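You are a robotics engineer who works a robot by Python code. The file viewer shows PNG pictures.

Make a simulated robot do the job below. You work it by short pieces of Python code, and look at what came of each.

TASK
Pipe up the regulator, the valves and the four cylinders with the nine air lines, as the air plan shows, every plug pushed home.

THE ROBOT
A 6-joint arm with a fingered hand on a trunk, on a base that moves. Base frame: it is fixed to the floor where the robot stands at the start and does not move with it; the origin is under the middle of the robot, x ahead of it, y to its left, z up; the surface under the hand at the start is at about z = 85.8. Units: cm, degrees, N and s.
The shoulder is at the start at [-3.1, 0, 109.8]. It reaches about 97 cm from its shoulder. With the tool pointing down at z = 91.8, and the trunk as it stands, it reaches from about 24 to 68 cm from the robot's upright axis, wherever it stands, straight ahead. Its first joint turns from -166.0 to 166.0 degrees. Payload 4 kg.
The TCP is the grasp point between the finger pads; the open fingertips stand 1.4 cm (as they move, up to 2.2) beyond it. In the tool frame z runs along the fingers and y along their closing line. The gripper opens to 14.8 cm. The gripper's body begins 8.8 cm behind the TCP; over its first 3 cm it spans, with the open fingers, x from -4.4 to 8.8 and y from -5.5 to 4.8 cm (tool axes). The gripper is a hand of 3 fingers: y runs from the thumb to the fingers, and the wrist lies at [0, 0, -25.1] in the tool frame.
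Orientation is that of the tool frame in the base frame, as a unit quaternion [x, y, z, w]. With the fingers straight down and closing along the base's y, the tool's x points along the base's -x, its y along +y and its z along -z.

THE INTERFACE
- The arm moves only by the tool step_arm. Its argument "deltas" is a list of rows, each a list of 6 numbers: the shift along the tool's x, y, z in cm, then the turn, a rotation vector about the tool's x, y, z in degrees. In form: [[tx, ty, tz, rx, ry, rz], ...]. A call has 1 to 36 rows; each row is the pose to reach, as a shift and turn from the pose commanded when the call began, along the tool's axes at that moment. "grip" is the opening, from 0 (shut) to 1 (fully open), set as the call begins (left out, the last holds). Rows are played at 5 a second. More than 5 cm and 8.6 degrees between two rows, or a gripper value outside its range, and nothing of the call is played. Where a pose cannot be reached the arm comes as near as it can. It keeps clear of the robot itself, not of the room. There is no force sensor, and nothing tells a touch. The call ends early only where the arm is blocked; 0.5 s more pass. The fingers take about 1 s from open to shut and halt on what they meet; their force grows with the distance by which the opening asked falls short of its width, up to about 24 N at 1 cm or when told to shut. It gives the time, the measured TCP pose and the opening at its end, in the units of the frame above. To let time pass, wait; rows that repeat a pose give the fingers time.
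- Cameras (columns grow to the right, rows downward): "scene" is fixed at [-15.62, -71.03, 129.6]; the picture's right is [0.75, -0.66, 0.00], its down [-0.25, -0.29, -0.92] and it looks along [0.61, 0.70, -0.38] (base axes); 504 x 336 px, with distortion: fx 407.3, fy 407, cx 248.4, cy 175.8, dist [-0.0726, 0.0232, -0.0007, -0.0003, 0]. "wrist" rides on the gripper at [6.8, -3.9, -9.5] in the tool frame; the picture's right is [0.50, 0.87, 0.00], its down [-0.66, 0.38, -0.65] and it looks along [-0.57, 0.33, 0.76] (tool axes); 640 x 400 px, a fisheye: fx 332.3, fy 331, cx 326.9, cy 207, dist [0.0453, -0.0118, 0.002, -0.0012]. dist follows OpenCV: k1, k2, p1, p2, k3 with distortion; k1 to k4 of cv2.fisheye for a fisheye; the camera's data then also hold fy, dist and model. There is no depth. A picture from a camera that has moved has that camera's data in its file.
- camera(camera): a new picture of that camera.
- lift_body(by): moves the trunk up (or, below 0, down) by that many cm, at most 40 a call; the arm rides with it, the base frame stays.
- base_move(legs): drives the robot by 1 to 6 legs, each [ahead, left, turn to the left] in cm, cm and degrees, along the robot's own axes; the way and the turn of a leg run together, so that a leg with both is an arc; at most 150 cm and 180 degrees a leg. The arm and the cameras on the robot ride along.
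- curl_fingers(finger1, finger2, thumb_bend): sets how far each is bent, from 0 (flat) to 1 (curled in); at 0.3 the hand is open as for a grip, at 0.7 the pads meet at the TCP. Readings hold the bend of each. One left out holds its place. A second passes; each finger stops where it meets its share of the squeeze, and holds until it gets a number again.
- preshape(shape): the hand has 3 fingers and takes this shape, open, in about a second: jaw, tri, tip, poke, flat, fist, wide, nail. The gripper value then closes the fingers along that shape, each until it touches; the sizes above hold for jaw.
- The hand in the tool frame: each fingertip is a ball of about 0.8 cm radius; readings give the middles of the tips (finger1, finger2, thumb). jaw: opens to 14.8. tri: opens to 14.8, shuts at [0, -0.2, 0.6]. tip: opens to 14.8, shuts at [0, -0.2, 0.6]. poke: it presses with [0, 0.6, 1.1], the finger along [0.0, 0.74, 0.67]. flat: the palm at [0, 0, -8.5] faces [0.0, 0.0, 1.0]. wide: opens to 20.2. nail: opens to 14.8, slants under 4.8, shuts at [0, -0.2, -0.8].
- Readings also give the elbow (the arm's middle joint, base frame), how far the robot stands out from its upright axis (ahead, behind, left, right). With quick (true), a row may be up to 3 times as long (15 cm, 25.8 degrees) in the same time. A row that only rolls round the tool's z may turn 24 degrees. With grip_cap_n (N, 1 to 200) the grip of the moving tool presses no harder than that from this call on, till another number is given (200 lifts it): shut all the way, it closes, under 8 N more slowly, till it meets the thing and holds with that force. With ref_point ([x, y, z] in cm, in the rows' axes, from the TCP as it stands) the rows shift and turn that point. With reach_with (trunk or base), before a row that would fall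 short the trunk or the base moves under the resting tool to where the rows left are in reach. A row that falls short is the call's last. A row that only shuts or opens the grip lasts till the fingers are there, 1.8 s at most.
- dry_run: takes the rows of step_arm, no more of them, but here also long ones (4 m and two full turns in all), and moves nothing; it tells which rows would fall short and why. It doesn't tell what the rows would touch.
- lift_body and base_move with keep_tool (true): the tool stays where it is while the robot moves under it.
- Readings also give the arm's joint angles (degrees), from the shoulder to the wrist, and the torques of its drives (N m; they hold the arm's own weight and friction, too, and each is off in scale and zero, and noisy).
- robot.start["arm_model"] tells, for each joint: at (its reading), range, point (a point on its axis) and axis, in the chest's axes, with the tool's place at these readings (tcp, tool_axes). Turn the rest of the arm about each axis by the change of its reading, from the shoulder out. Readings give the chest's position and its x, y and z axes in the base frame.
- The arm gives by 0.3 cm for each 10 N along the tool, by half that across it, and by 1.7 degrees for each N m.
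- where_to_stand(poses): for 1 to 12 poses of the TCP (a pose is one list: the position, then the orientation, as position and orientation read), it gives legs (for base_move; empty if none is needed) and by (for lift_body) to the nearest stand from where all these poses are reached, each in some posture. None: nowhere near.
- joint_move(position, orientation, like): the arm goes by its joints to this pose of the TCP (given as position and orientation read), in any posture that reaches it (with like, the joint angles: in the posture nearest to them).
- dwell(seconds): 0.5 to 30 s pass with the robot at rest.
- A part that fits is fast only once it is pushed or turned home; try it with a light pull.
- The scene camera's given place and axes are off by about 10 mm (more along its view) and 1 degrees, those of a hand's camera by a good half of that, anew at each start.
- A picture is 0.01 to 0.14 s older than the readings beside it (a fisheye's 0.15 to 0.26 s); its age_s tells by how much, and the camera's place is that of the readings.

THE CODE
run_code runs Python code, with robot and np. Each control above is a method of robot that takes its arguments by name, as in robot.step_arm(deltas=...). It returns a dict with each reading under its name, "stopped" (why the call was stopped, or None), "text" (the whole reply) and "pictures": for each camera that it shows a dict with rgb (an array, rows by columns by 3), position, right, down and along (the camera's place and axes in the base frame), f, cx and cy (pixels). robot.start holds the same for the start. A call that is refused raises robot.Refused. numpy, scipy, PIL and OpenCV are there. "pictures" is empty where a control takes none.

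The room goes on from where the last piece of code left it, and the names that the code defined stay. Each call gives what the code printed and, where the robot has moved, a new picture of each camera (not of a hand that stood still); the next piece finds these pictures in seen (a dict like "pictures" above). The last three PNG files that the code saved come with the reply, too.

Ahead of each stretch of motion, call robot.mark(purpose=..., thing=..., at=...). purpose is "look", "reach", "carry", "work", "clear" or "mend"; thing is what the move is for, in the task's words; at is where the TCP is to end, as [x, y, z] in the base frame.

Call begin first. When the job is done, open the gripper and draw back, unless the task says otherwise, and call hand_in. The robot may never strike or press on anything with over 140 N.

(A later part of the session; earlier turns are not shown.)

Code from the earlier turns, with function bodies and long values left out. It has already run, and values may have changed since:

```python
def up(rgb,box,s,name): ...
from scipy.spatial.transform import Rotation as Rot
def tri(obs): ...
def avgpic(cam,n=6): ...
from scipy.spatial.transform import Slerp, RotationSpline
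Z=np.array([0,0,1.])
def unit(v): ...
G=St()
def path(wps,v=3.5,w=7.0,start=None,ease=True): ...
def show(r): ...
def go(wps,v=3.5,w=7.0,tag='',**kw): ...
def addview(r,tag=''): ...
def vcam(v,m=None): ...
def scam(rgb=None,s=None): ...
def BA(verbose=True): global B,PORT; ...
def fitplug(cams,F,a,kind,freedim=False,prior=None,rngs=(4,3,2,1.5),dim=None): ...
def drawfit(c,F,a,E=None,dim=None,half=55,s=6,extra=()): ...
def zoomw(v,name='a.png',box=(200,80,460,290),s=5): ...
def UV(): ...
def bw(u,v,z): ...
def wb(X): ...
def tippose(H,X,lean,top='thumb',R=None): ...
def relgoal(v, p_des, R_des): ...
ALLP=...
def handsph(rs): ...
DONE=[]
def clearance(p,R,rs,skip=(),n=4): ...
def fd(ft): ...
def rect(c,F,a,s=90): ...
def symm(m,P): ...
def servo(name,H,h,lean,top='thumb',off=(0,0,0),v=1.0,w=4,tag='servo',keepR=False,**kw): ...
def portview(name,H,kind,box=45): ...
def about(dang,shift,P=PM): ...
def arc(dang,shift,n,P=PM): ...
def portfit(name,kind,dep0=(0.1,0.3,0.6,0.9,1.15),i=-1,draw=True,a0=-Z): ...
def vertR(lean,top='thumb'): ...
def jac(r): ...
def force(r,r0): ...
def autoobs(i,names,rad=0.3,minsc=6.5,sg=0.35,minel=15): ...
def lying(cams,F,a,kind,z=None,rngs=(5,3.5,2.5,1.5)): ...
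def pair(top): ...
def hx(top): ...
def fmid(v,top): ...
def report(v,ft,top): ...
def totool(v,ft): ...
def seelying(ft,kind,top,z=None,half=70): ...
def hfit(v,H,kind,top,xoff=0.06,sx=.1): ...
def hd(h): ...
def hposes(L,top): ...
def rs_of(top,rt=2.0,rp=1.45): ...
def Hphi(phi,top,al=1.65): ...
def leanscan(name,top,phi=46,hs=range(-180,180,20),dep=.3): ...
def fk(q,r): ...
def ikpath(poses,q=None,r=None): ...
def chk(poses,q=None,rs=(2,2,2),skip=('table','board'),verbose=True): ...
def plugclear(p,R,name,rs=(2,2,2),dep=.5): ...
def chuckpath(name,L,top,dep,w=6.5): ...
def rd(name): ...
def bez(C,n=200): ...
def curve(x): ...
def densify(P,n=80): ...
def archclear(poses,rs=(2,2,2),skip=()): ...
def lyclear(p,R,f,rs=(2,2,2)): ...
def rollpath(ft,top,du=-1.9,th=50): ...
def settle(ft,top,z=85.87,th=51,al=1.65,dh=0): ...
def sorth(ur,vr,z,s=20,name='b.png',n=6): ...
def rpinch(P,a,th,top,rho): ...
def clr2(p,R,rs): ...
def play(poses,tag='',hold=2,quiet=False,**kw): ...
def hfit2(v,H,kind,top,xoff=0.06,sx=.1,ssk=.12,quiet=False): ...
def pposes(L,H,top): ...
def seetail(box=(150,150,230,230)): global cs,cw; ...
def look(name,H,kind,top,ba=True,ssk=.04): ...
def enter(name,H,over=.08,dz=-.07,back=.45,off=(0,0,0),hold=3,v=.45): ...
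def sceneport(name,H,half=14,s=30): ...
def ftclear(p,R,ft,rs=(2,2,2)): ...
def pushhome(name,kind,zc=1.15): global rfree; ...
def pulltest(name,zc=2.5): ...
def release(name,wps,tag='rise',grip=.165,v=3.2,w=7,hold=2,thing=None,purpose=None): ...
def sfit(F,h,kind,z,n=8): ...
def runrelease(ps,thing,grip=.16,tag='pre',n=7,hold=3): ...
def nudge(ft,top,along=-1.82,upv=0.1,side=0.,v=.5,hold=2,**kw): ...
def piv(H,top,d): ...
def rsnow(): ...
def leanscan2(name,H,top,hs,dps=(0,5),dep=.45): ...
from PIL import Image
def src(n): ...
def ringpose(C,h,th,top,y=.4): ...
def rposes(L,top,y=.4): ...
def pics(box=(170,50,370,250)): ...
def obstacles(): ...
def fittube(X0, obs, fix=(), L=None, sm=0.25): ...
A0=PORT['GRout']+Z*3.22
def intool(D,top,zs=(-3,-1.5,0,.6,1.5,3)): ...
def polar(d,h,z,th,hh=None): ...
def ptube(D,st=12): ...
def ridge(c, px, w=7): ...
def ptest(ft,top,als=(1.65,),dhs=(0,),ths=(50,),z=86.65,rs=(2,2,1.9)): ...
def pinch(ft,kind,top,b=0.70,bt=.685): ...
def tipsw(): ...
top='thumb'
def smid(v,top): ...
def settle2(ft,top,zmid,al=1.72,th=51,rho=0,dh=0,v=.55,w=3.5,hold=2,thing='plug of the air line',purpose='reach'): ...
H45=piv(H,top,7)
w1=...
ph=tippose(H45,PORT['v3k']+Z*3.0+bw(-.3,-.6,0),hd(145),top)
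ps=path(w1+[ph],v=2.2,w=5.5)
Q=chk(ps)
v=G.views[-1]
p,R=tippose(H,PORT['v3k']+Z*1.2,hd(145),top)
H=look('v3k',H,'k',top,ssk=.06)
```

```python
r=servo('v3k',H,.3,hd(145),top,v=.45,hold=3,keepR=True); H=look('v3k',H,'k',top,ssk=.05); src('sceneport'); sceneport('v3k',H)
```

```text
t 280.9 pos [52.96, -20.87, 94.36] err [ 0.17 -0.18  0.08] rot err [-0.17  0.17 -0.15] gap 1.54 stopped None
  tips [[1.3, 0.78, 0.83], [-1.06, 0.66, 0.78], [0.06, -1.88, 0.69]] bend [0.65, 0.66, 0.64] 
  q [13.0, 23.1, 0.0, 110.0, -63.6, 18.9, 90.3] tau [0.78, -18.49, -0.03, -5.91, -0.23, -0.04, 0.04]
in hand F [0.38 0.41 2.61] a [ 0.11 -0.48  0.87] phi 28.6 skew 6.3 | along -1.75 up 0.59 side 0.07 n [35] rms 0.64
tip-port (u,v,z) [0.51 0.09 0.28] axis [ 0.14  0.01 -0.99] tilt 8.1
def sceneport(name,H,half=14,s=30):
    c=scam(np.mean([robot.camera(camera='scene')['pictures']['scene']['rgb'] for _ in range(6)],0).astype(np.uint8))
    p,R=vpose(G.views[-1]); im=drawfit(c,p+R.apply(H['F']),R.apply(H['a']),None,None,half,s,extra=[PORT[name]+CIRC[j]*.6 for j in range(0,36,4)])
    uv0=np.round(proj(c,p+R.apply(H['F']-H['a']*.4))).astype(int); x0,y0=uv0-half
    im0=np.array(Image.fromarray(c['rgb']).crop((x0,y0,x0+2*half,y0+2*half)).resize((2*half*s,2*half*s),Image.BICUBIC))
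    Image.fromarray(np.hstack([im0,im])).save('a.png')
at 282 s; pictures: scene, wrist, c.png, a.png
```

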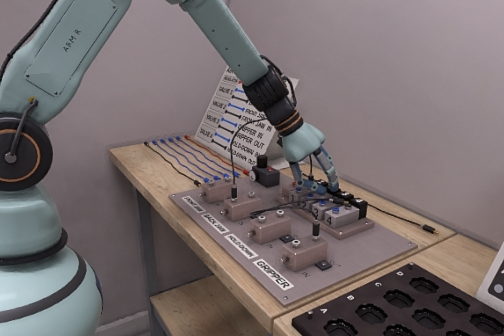

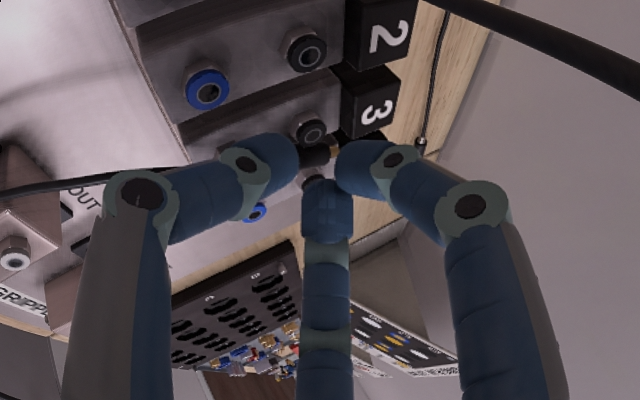

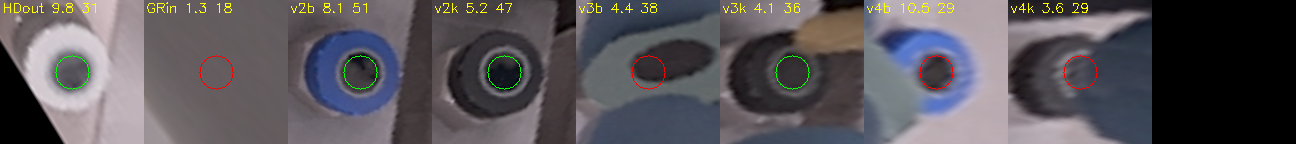

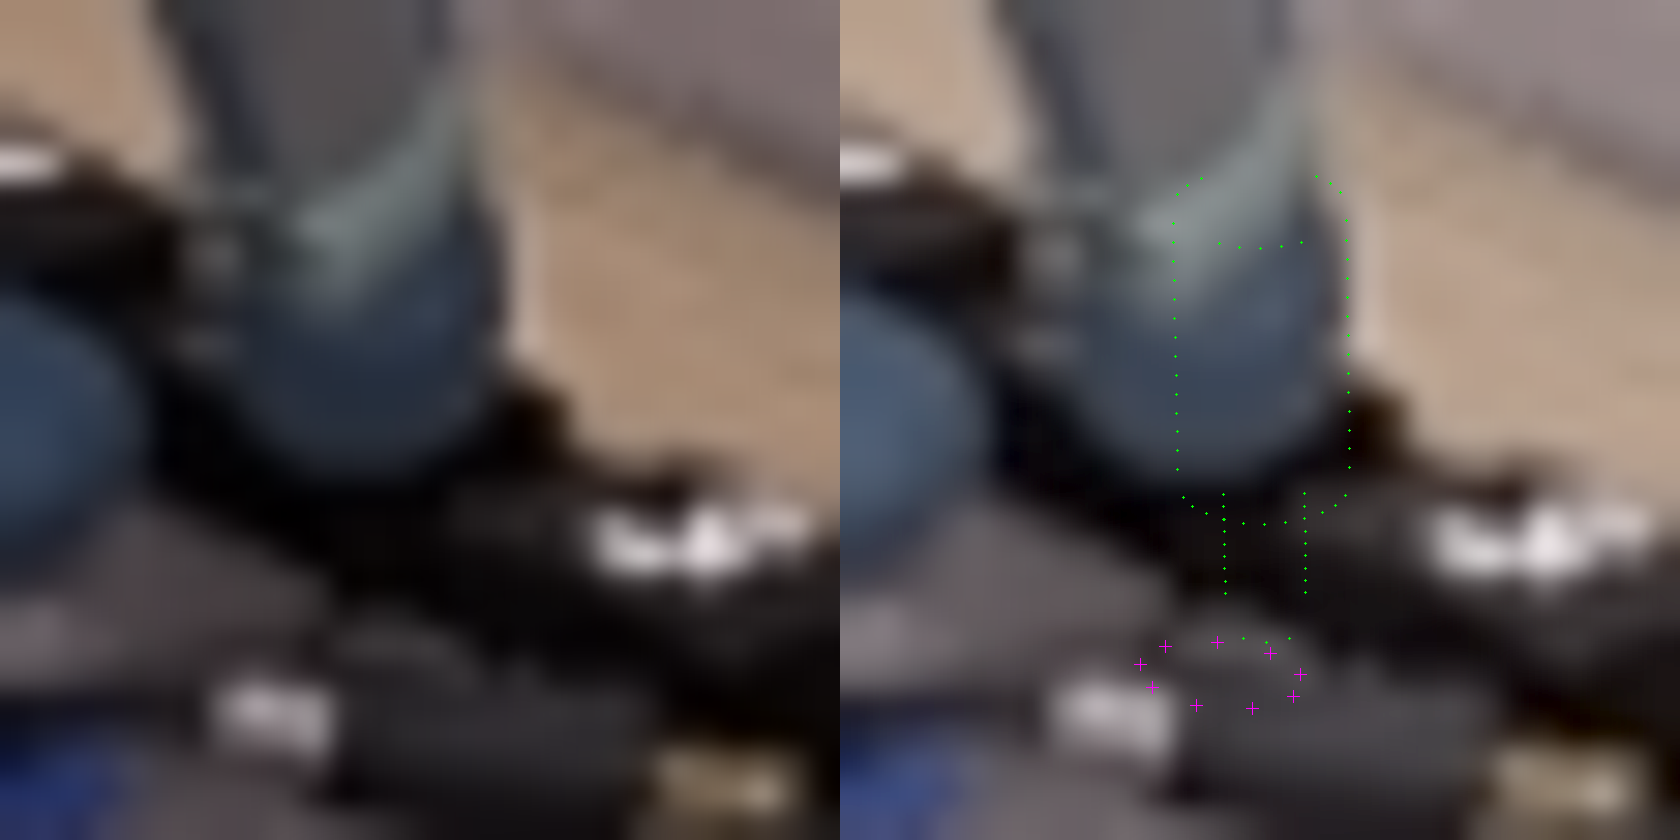

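```python
r=robot.dwell(seconds=.5); G.r=r; v=addview(r,'dropped'); show(r)
cs=scam(avgpic('scene',8)[0]['rgb'].astype(np.uint8)); up(cs['rgb'],(235,165,375,245),10,'s.png'); up(v['w']['rgb'],(0,80,440,260),4,'w.png')
```

```text
t 282.7 pos [52.95, -20.88, 94.36] err [ 0.16 -0.19  0.08] rot err [-0.17  0.17 -0.15] gap 1.37 stopped None
  tips [[1.0, 0.83, 0.77], [-0.66, 0.46, 0.78], [0.06, -1.88, 0.69]] bend [0.67, 0.69, 0.64] 
  q [13.0, 23.1, 0.0, 110.0, -63.6, 18.9, 90.3] tau [0.9, -18.23, -0.04, -6.0, -0.22, -0.07, 0.02]
at 283 s; pictures: scene, wrist, s.png, w.png
```

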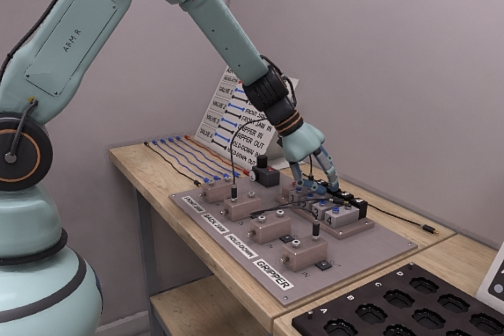

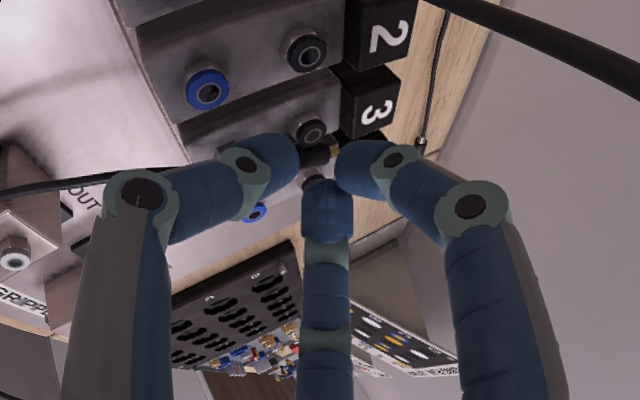

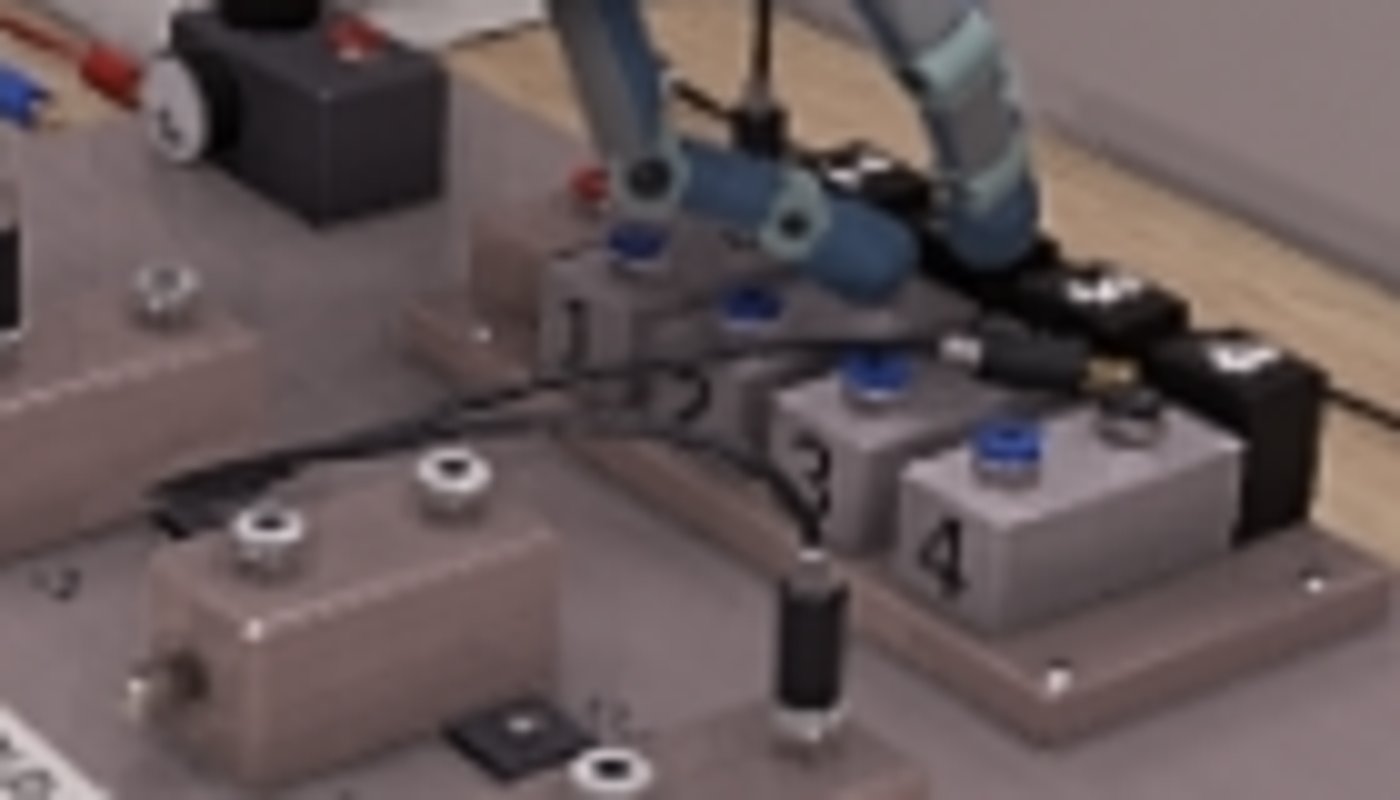

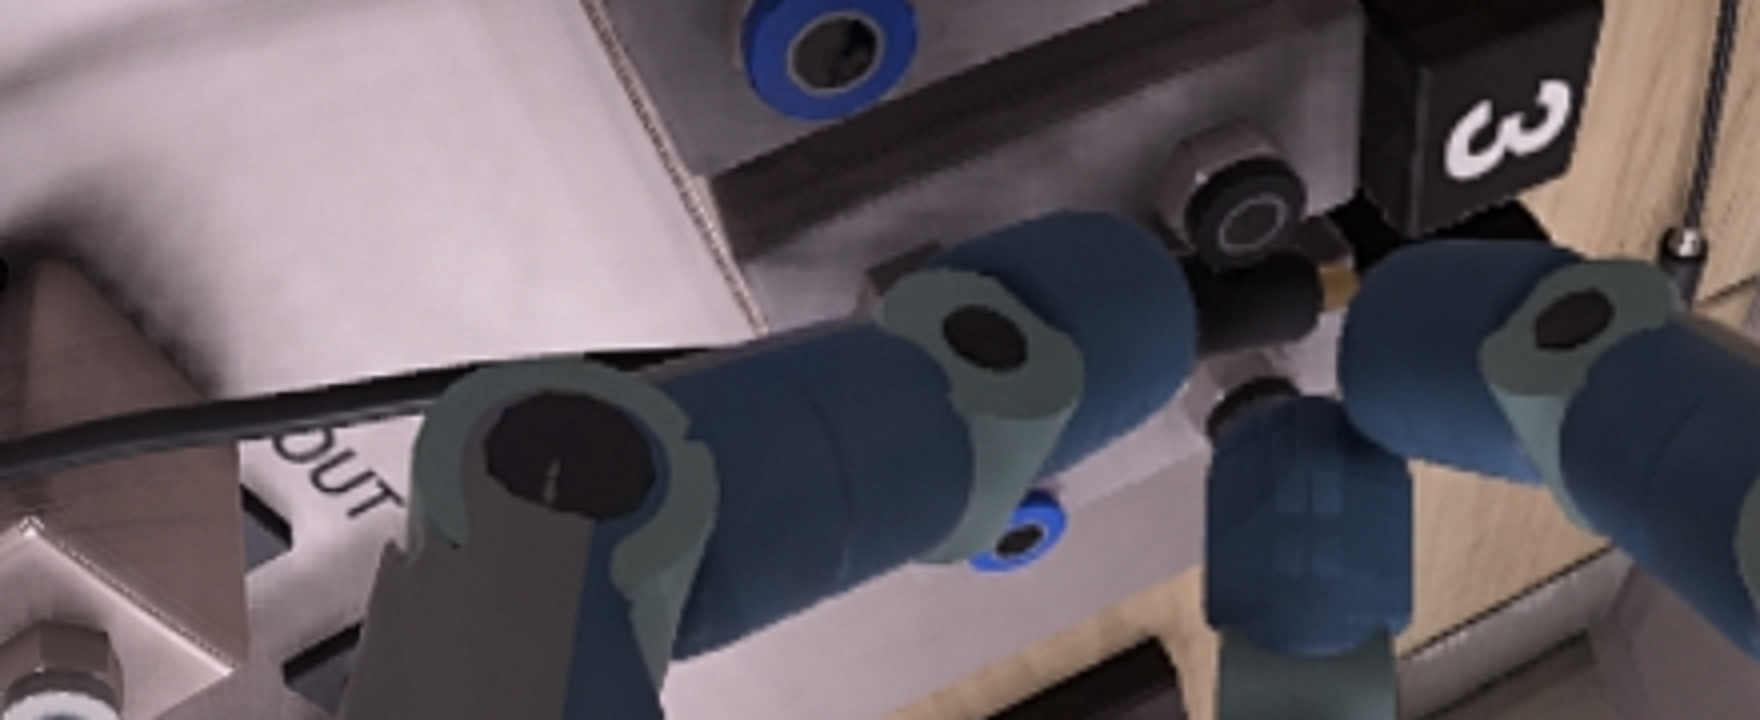

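```python
cw=vcam(G.views[-1])
Fs=np.array([1088,372])/10+[234.55,164.55]; Fw=np.array([1318,289])/4+[-.4,79.6]; print(tri([(cs,Fs),(cw,Fw)])); F0=tri([(cs,Fs),(cw,Fw)])[0]; print(wb(F0))
fb=None
for h_ in (-20,-35,-50):
    f=fitplug([cw,cs],F0,unit(hd(h_)-Z*.15),'k',rngs=(3,2,1.5)); print(wb(f['F']),wb(f['a']),f['n'],round(f['rms'],2))
    if fb is None or sum(f['n'])/(.3+f['rms'])>sum(fb['n'])/(.3+fb['rms']): fb=f
ft=fb; E0=ft['F']-ft['a']*3.22; print('cone end',wb(E0))
Image.fromarray(np.hstack([drawfit(cs,ft['F'],ft['a'],ft['E'][1],None,25,16),drawfit(cw,ft['F'],ft['a'],ft['E'][0],None,40,10)])).save('a.png')
Sp=np.array([(812,545),(790,500),(740,455),(670,430),(590,418),(500,425),(400,445),(290,468),(190,488),(160,492),(250,468),(370,440),(470,408),(560,382),(660,363),(780,350),(870,345),(930,347)])/10+[234.55,164.55]
Wp=np.array([(5,455),(120,432),(250,408),(400,383),(620,360)])/4+[-.4,79.6]
X0=densify([A0,bw(41.5,-21,96.3),bw(38.5,-17,95.5),bw(37.5,-12,93.5),bw(40.5,-8.5,92.3),bw(46,-9,91.8),bw(51,-11.3,91.4),E0],13)
D=fittube(X0,[(cs,Sp),(cw,Wp)],fix=[(0,A0),(-1,E0)],L=39.0); ptube(D,8)
```

```text
(array([ 54.65, -23.98,  90.61]), [0.09884751349042872, 0.09884751349038923])
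[ 57.87 -14.57  90.61]
[ 57.49 -14.73  90.45] [ 0.75 -0.62 -0.24] [19, 18] 1.01
[ 57.62 -14.53  90.59] [ 0.81 -0.56 -0.16] [24, 19] 1.09
[ 57.8  -14.5   90.55] [ 0.71 -0.69 -0.09] [13, 16] 1.07
cone end [ 55.01 -12.72  91.12]
rms 0.09 length 39.0
0.0 [ 42.6  -22.73  94.  ] hd 138 el 67
1.7 [ 41.89 -22.19  95.39] hd 145 el 43
3.2 [ 40.82 -21.47  96.23] hd 147 el 21
4.8 [ 39.57 -20.64  96.58] hd 145 el 4
6.4 [ 38.28 -19.71  96.54] hd 142 el -9
7.9 [ 37.11 -18.73  96.17] hd 136 el -19
9.5 [ 36.14 -17.65  95.61] hd 126 el -23
11.1 [ 35.41 -16.43  94.98] hd 114 el -25
12.6 [ 34.96 -15.09  94.29] hd 101 el -28
14.2 [ 34.84 -13.73  93.54] hd 87 el -30
15.8 [ 35.06 -12.38  92.76] hd 72 el -29
17.3 [ 35.65 -11.12  92.05] hd 57 el -25
18.9 [ 36.57 -10.01  91.42] hd 42 el -21
20.5 [37.76 -9.14 90.9 ] hd 29 el -17
22.0 [39.14 -8.54 90.49] hd 17 el -13
23.6 [40.65 -8.2  90.2 ] hd 7 el -8
25.2 [42.2  -8.11 90.06] hd -1 el -1
26.7 [43.75 -8.24 90.14] hd -9 el 8
28.3 [45.26 -8.54 90.4 ] hd -14 el 11
29.9 [46.74 -8.94 90.66] hd -17 el 8
31.4 [48.21 -9.42 90.85] hd -20 el 6
33.0 [49.65 -9.99 91.  ] hd -24 el 5
34.5 [ 51.04 -10.66  91.13] hd -27 el 4
36.1 [ 52.42 -11.39  91.21] hd -28 el 1
37.6 [ 53.79 -12.12  91.21] hd -27 el -2
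at 283 s; pictures: a.png
```

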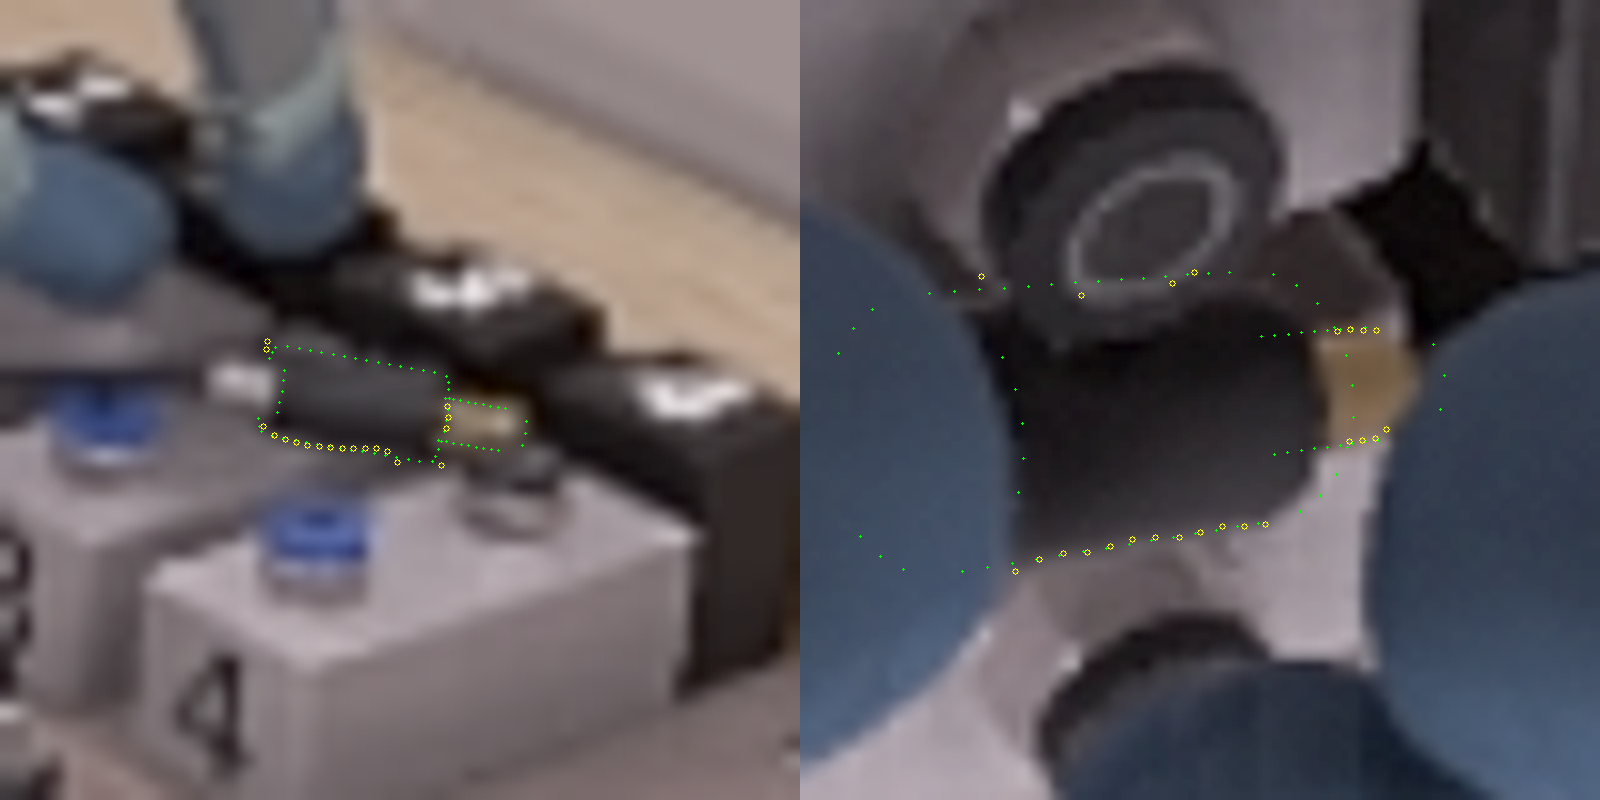

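```python
C=(52.3,-11.35,91.2)
for tp,h_,th in [('f1',-28,38),('f1',-18,40),('f1',-18,45),('f1',-28,45),('thumb',-28,48)]:
    end=rposes([(*C,h_,th)],tp,.05)[0]; pre=rposes([(C[0]-.8,C[1]+.4,C[2]+3,h_,th-4)],tp,.05)[0]
    w=[(G.p+bw(-1,.5,2.5),G.R)]
    if tp=='thumb': w+=[(pre[0]+Z*3,Rot.from_rotvec(G.R.apply(Z)*np.radians(-90))*G.R)]
    ps=path(w+[pre,end],v=2,w=6); print(tp,h_,th); Q=chk(ps,rs=(1.9,1.9,1.9)); print('   ',archclear(ps),clearance(*end,(1.9,1.9,1.9),n=3),clearance(*end,(1.4,1.4,1.4),n=2))
```

```text
f1 -28 38
rows 14 end q [  15.   22.    0.  122. -122.   14.  203.] min margin [149.  96.  99.  25.  42.  95. -31.] min q6 11 max step 25 err 0.02 clear ((-0.38, 'th.2', 'c_v2b'), 13)
    [(-0.0, 'cam', 'K1', 6)] [(-0.38, 'th.2', 'c_v2b'), (-0.09, 'th.2', 'V2'), (0.31, 'f2.2', 'V3')] [(-0.23, 'th.2', 'c_v2b'), (0.07, 'th.2', 'V2')]
f1 -18 40
rows 12 end q [  18.   21.    0.  125. -164.   15.  233.] min margin [146.  96.  99.  22.   0.  95. -61.] min q6 5 max step 44 err 0.02 clear ((-0.11, 'th.2', 'V2'), 11)
    [(0.5, 'cam', 'K1', 4)] [(-0.11, 'th.2', 'V2'), (0.01, 'th.2', 'c_v2b'), (0.12, 'f2.2', 'V3')] [(0.06, 'th.2', 'V2'), (0.1, 'f2.2', 'V3')]
f1 -18 45
rows 13 end q [  18.   22.    0.  128. -167.   24.  237.] min margin [146.  96.  99.  19.  -3.  91. -65.] min q6 8 max step 26 err 0.01 clear ((-0.18, 'th.2', 'V2'), 12)
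    [(0.8, 'cam', 'K1', 4)] [(-0.18, 'th.2', 'V2'), (-0.03, 'th.2', 'c_v2b'), (0.04, 'f2.2', 'V3')] [(0.01, 'th.2', 'V2'), (0.04, 'f2.2', 'V3')]
f1 -28 45
rows 14 end q [  13.   23.    0.  126. -140.   25.  222.] min margin [150.  95.  99.  21.  24.  90. -50.] min q6 14 max step 14 err 0.01 clear ((-0.43, 'th.2', 'c_v2b'), 13)
    [(0.4, 'cam', 'K1', 6)] [(-0.43, 'th.2', 'c_v2b'), (-0.18, 'th.2', 'V2'), (0.19, 'f2.2', 'V3')] [(-0.27, 'th.2', 'c_v2b'), (0.01, 'th.2', 'V2')]
thumb -28 48
rows 35 end q [  12.   24.    0.  128. -144.   30.  -14.] min margin [151.  94.  99.  19.  20.  85.  84.] min q6 19 max step 8 err 0.02 clear ((-0.45, 'f2.2', 'c_v2b'), 34)
    [(1.6, 'cam', 'K1', 1)] [(-0.45, 'f2.2', 'c_v2b'), (-0.21, 'f2.2', 'V2'), (0.14, 'f1.2', 'V3')] [(-0.28, 'f2.2', 'c_v2b'), (-0.01, 'f2.2', 'V2')]
at 283 s; pictures: none, as the robot has not moved
```

```python
s=np.r_[0,np.cumsum(np.linalg.norm(np.diff(D,axis=0),axis=1))]
for back in (3.2,3.6,4.0,4.4):
    j=np.abs(s[-1]-s-back).argmin(); C=wb(D[j])
    for h_,th in [(-25,45),(-25,52),(-15,48)]:
        end=rposes([(*C,h_,th)],'thumb',.1)[0]
        print(back,np.round(C,2),h_,th,clearance(*end,(1.75,1.75,1.75),n=2),clearance(*end,(1.4,1.4,1.4),n=1),np.round(ikpath([end],[12,24,0,128,-144,30,-14])[-1]))
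```

```text
3.2 [ 52.25 -11.3   91.2 ] -25 45 [(-0.2, 'f2.2', 'c_v2b'), (-0.16, 'f2.2', 'V2')] [(-0.08, 'f2.2', 'c_v2b')] [  14.   23.    0.  127. -148.   24.  -14.    0.]
3.2 [ 52.25 -11.3   91.2 ] -25 52 [(-0.26, 'f2.2', 'c_v2b'), (-0.24, 'f2.2', 'V2')] [(-0.12, 'f2.2', 'c_v2b')] [  13.   25.    0.  130. -153.   36.   -7.    0.]
3.2 [ 52.25 -11.3   91.2 ] -15 48 [(-0.19, 'f2.2', 'V2'), (-0.04, 'f1.2', 'V3')] [(-0.06, 'f2.2', 'V2')] [  19.   23.    0.  130. -175.   29.    1.    0.]
3.6 [ 51.73 -11.02  91.18] -25 45 [(-0.18, 'f2.2', 'V2'), (0.2, 'f2.2', 'c_v2b')] [(-0.06, 'f2.2', 'V2')] [  14.   22.    0.  128. -148.   25.  -13.    0.]
3.6 [ 51.73 -11.02  91.18] -25 52 [(-0.26, 'f2.2', 'V2'), (0.14, 'f2.2', 'c_v2b')] [(-0.12, 'f2.2', 'V2')] [  13.   24.    0.  131. -153.   37.   -7.    0.]
3.6 [ 51.73 -11.02  91.18] -15 48 [(-0.19, 'f2.2', 'V2'), (0.32, 'f1.2', 'V3')] [(-0.07, 'f2.2', 'V2')] [  18.   23.    0.  131. -174.   30.    1.    0.]
4.0 [ 51.39 -10.84  91.15] -25 45 [(-0.14, 'f2.2', 'V2'), (0.48, 'f2.2', 'c_v2b')] [(-0.02, 'f2.2', 'V2')] [  14.   22.    0.  129. -148.   25.  -13.    0.]
4.0 [ 51.39 -10.84  91.15] -25 52 [(-0.24, 'f2.2', 'V2'), (0.4, 'f2.2', 'c_v2b')] [(-0.1, 'f2.2', 'V2')] [  12.   24.    0.  132. -153.   37.   -7.    0.]
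4.0 [ 51.39 -10.84  91.15] -15 48 [(-0.03, 'f2.2', 'V2'), (0.62, 'f1.2', 'V3')] [(0.05, 'f2.2', 'V2')] [  18.   22.    0.  132. -174.   30.    1.    0.]
4.4 [ 51.04 -10.66  91.13] -25 45 [(0.04, 'f2.2', 'V2'), (0.8, 'f2.2', 'c_v2b')] [(0.14, 'f2.2', 'V2')] [  13.   22.    0.  129. -148.   26.  -13.    0.]
4.4 [ 51.04 -10.66  91.13] -25 52 [(-0.07, 'f2.2', 'V2'), (0.66, 'f1.0', 'c_HDout')] [(0.05, 'f2.2', 'V2')] [  12.   24.    0.  133. -153.   38.   -6.    0.]
4.4 [ 51.04 -10.66  91.13] -15 48 [(0.22, 'f2.2', 'V2'), (0.93, 'f1.2', 'V3')] [(0.27, 'f2.2', 'V2')] [  18.   22.    0.  132. -174.   31.    1.    0.]
at 283 s; pictures: none, as the robot has not moved
```

```python
top='thumb'; C=(51.35,-10.82,91.15)
pre=rposes([(C[0]-.4,C[1]+.2,C[2]+1.5,-28,47)],top,.1)[0]; pre2=rposes([(C[0]-.3,C[1]-.6,C[2]+4.5,-30,44)],top,.1)[0]
Rh=Slerp([0,1],Rot.concatenate([G.R*Rot.from_euler('z',-87,degrees=True),pre2[1]*Rot.from_euler('z',87,degrees=True)]))(.5)
ps=path([(G.p+bw(-.6,-.6,2.2),G.R*Rot.from_euler('z',-14,degrees=True)),(pre2[0]+bw(2,-1.5,1.8),Rh),pre2,pre],v=2,w=15)
Q=chk(ps,rs=(2.2,2.2,2.2)); print(archclear(ps)); print(np.round(Q[::2,:7]))
robot.mark(purpose='mend',thing='black air line of GRIPPER OUT: fingers round its tube behind the plug',at=pre[0].tolist())
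r=play(ps,tag='tube',hold=3,grip=.18,quick=True); pics((220,120,380,250))
```

```text
rows 16 end q [  12.   20.    0.  130. -140.   28.  -17.] min margin [149.  96.  99.  17.  24.  87.  90.] min q6 16 max step 15 err 0.01 clear ((0.98, 'f2.2', 'c_v2b'), 15)
[(2.5, 'f1.0', 'K1', 2)]
[[  13.   22.    0.  110.  -61.   19.   82.]
 [  14.   19.    0.  113.  -63.   19.   57.]
 [  14.   17.    0.  116.  -72.   18.   38.]
 [  15.   16.    0.  119.  -83.   16.   20.]
 [  14.   15.    0.  121.  -95.   17.    4.]
 [  14.   15.    0.  124. -107.   18.  -11.]
 [  13.   15.    0.  126. -119.   20.  -27.]
 [  12.   19.    0.  129. -137.   26.  -20.]]
t 286.5 pos [48.19, -18.56, 93.02] err [0.11 0.06 0.03] rot err [0.14 0.25 0.  ] gap 2.55 stopped None
  tips [[1.83, 1.13, 0.58], [-1.77, 0.94, 0.62], [0.0, -2.11, 0.65]] bend [0.63, 0.63, 0.63] 
  q [11.6, 20.0, 0.0, 129.8, -139.7, 27.7, -17.0] tau [0.59, -16.36, -0.09, -4.54, -0.12, 0.6, 0.01]
at 287 s; pictures: scene, wrist, w.png, s.png
```

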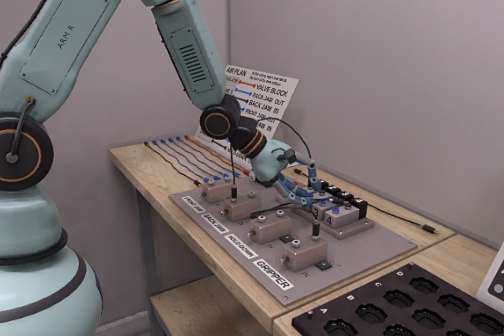

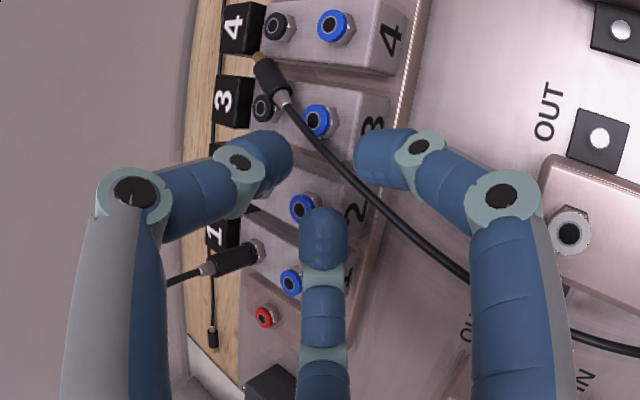

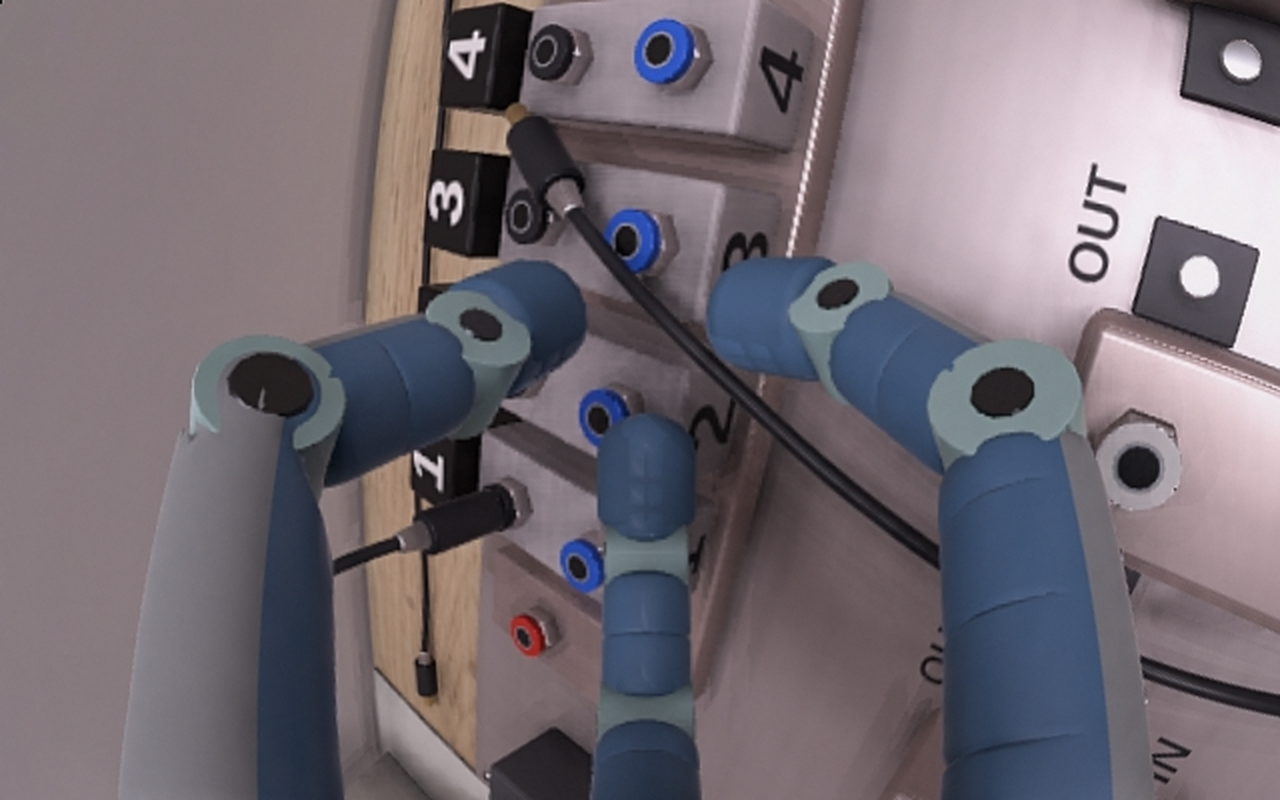

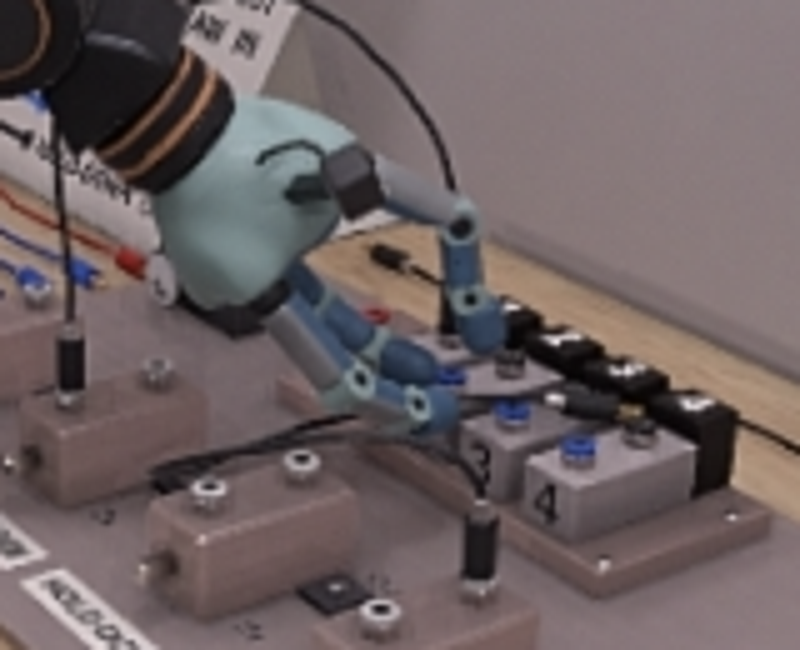

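```python
i=len(G.views)-1
t=autoobs(i,[k for k in ALLP if k not in DONE],.25,minel=12); BA(False); U,V=UV()
c3=vcam(G.views[-1]); cw=vcam(G.views[-2]); cs=scam(cs['rgb'])
ft=fitplug([c3,cs],ft['F'],ft['a'],'k',rngs=(4,3,2,1.5)); E0=ft['F']-ft['a']*3.22; print(wb(ft['F']),wb(ft['a']),ft['n'],ft['rms'],wb(E0))
W3=ridge(c3,np.array([(582,224),(612,262),(650,305),(690,348),(745,400),(800,450),(860,500),(920,548),(1160,672),(1260,700)])/2-.25,4)
D=fittube(D[np.linspace(0,199,14).astype(int)],[(cs,Sp),(cw,Wp),(c3,W3)],fix=[(0,A0),(-1,E0)],L=39.0,sm=.5); ptube(D[120:],8) if False else None
s=np.r_[0,np.cumsum(np.linalg.norm(np.diff(D,axis=0),axis=1))]
for back in (1,2,3,3.5,4,4.5,5,6,8):
    j=np.abs(s[-1]-s-back).argmin(); t=wb(unit(D[j+1]-D[j])); print(back,np.round(wb(D[j]),2),'hd %.0f el %.0f'%(np.degrees(np.arctan2(t[1],t[0])),np.degrees(np.arcsin(t[2]))))
tipsw(); Image.fromarray(drawfit(c3,ft['F'],ft['a'],ft['E'][0],None,50,9,extra=list(D[150::3]))).save('a.png')
```

```text
[ 57.47 -14.63  90.45] [ 0.76 -0.61 -0.24] [22, 18] 0.8961280397697773 [ 55.04 -12.67  91.23]
rms 0.61 length 38.9
1 [ 54.14 -12.55  91.28] hd -25 el -3
2 [ 53.27 -12.12  91.28] hd -28 el 2
3 [ 52.42 -11.65  91.21] hd -29 el 5
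3.5 [ 51.92 -11.36  91.15] hd -30 el 6
4 [ 51.41 -11.07  91.08] hd -30 el 7
4.5 [ 51.08 -10.88  91.03] hd -29 el 7
5 [ 50.57 -10.61  90.96] hd -28 el 7
6 [ 49.7  -10.18  90.86] hd -25 el 5
8 [47.91 -9.46 90.71] hd -20 el 4
tips [[49.42, -11.74, 91.63], [51.25, -8.64, 91.75], [52.28, -11.2, 93.95]]
at 287 s; pictures: a.png
```

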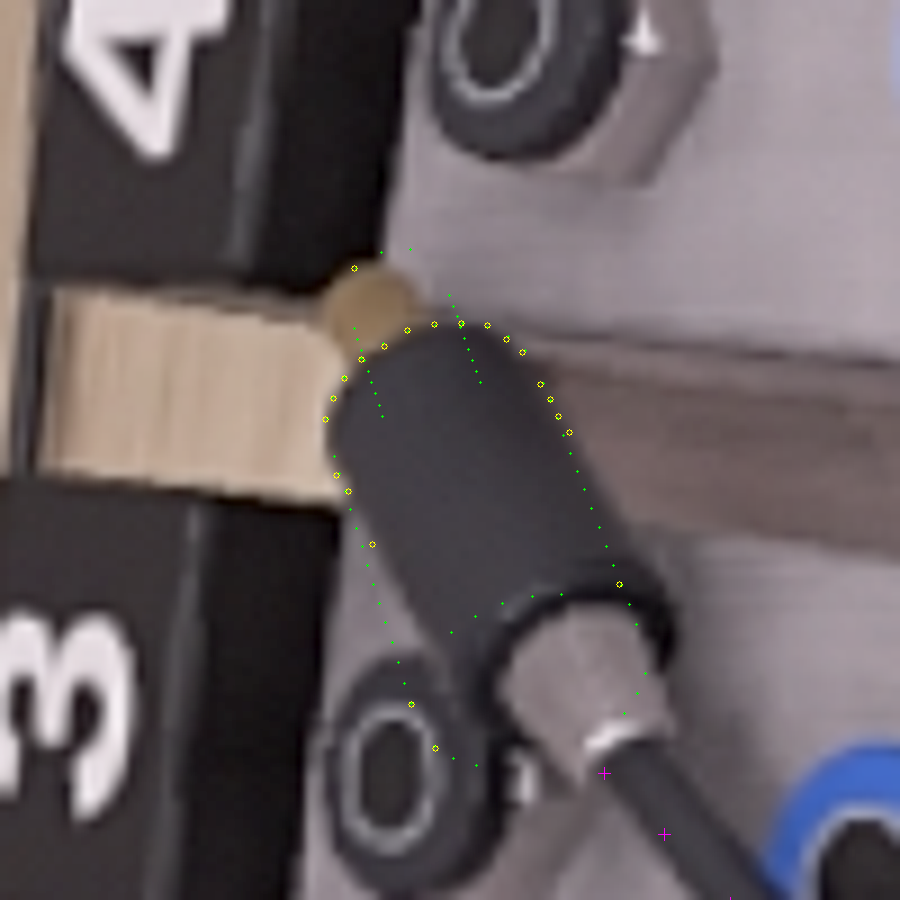

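```python
r=robot.curl_fingers(finger1=.652,finger2=.652); G.r=r; show(r)
j=np.abs(s[-1]-s-4.55).argmin(); Cw=D[j]
p,R=ringpose(Cw,-29,48,top,.22); pg,Rg=relgoal(G.views[-1],p,R); print(wb(pg-G.p),clearance(p,R,(1.65,1.65,2.1),n=2))
robot.mark(purpose='mend',thing='black air line of GRIPPER OUT: fingers round its tube behind the plug',at=pg.tolist())
r=go([(pg+Z*.9,Rg),(pg,Rg)],v=.5,w=3,tag='ring',hold=2); tipsw()
Image.fromarray(zoomw(G.views[-1],None,(230,70,430,270),6)).save('a.png'); up(G.views[-1]['s']['rgb'],(280,180,350,230),20,'s.png')
```

```text
t 287.4 pos [48.19, -18.56, 93.03] err [0.11 0.06 0.04] rot err [ 0.09  0.12 -0.21] gap 1.87 stopped None
  tips [[1.52, 0.91, 0.59], [-1.5, 0.87, 0.64], [0.0, -2.11, 0.65]] bend [0.65, 0.65, 0.63] 
  q [11.6, 20.0, 0.0, 129.8, -139.7, 27.6, -17.1] tau [0.54, -15.97, 0.07, -4.22, -0.15, 0.63, 0.04]
[-0.03 -0.3  -1.58] [(-0.15, 'f2.2', 'V2'), (0.74, 'f2.2', 'c_v2b')]
t 289.3 pos [48.05, -18.93, 91.51] err [ 0.05 -0.01  0.11] rot err [ 0.16  0.2  -0.07] gap 1.87 stopped None
  tips [[1.52, 0.91, 0.59], [-1.39, 0.93, 0.62], [0.0, -2.11, 0.65]] bend [0.65, 0.65, 0.63] 
  q [11.4, 22.6, 0.0, 130.3, -141.9, 31.5, -13.3] tau [0.15, -16.01, 0.01, -3.88, -0.23, 0.38, 0.01]
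tips [[49.62, -11.94, 90.39], [51.04, -9.4, 90.36], [52.16, -11.62, 92.6]]
at 289 s; pictures: scene, wrist, a.png, s.png
```

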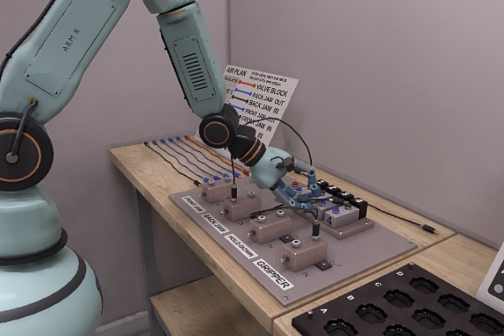

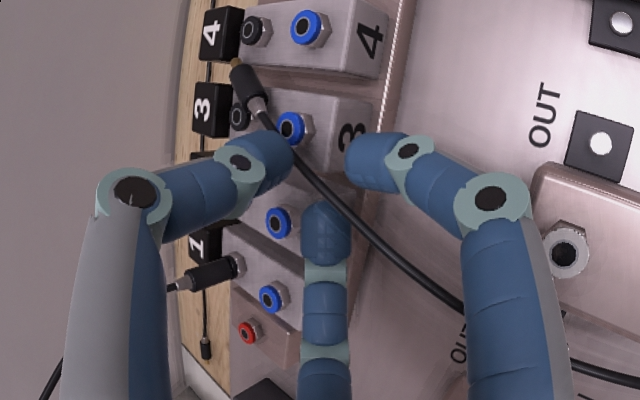

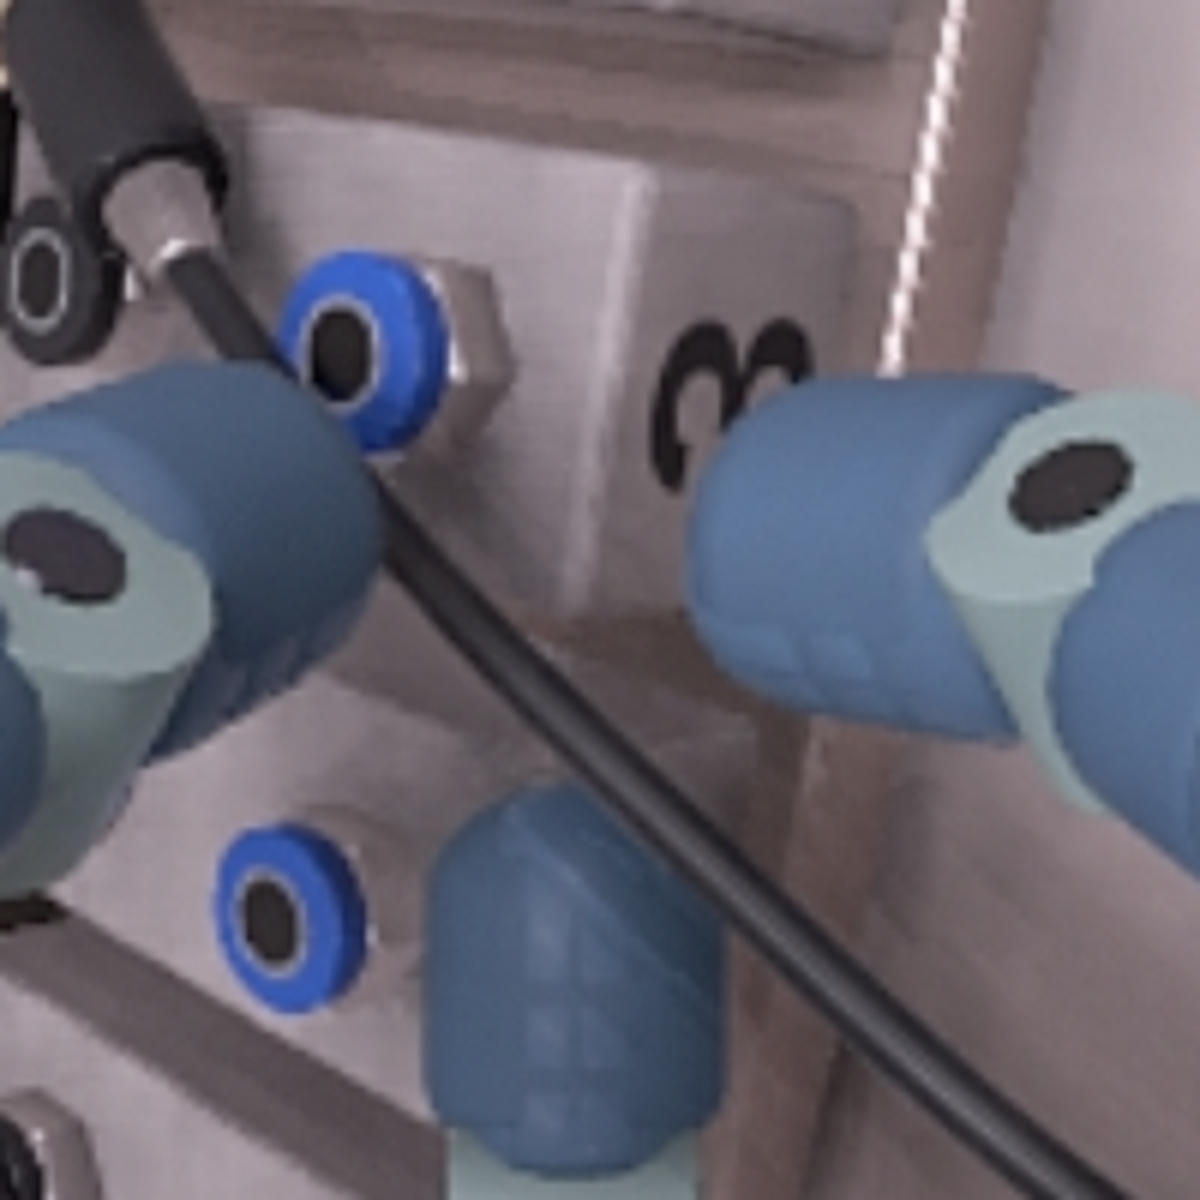

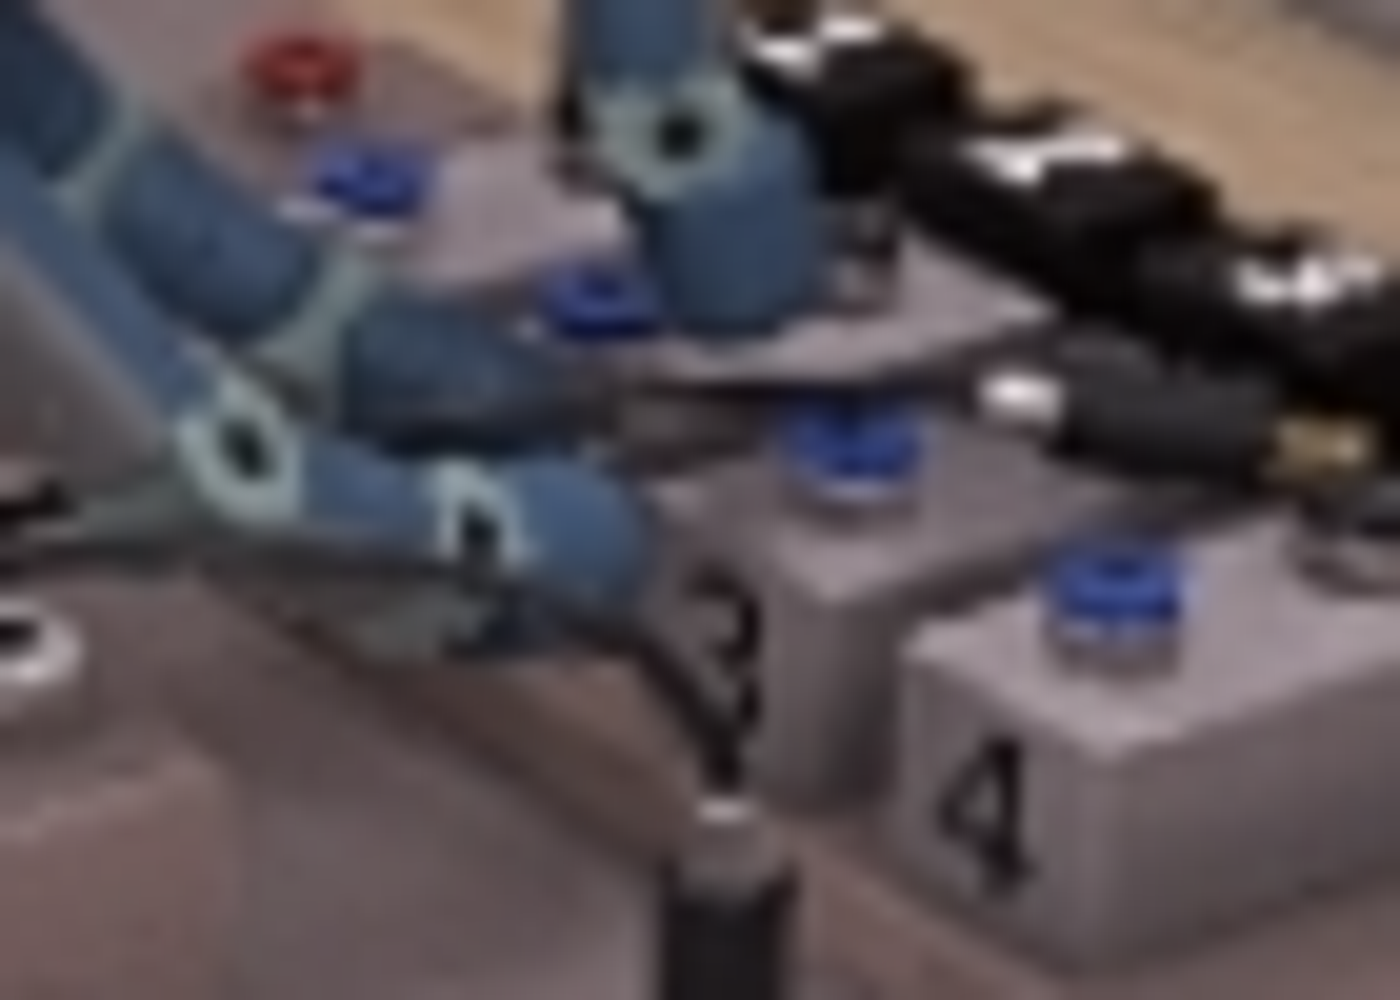

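```python
r=go([(G.p+bw(-.28,.08,-.42),G.R)],v=.3,tag='ring',hold=0)
r=robot.curl_fingers(finger1=.705,finger2=.705); G.r=r; show(r); addview(r,'V'); tipsw()
Image.fromarray(zoomw(G.views[-1],None,(230,70,430,270),6)).save('a.png'); up(G.views[-1]['s']['rgb'],(280,180,350,230),20,'s.png')
```

```text
t 290.5 pos [47.77, -18.84, 90.96] err [ 0.04 -0.05 -0.02] rot err [ 0.23  0.17 -0.21] gap 1.87 stopped None
  tips [[1.52, 0.91, 0.59], [-1.9, 1.77, 0.83], [0.0, -2.11, 0.65]] bend [0.65, 0.6, 0.63] 
  q [11.3, 23.2, 0.0, 130.7, -142.8, 32.2, -12.2] tau [0.63, -16.06, 0.07, -3.92, -0.1, 0.72, -0.03]
t 291.8 pos [47.78, -18.84, 91.01] err [ 0.05 -0.05  0.03] rot err [ 0.07  0.15 -0.09] gap 1.16 stopped None
  tips [[0.82, 0.44, 0.61], [-0.66, 0.3, 0.53], [0.0, -2.11, 0.65]] bend [0.7, 0.7, 0.63] 
  q [11.3, 23.2, 0.0, 130.7, -142.8, 32.3, -12.3] tau [0.61, -15.94, -0.09, -3.59, -0.15, 0.67, 0.01]
tips [[49.97, -11.38, 90.26], [50.72, -10.11, 90.42], [51.89, -11.51, 92.13]]
at 292 s; pictures: scene, wrist, a.png, s.png
```

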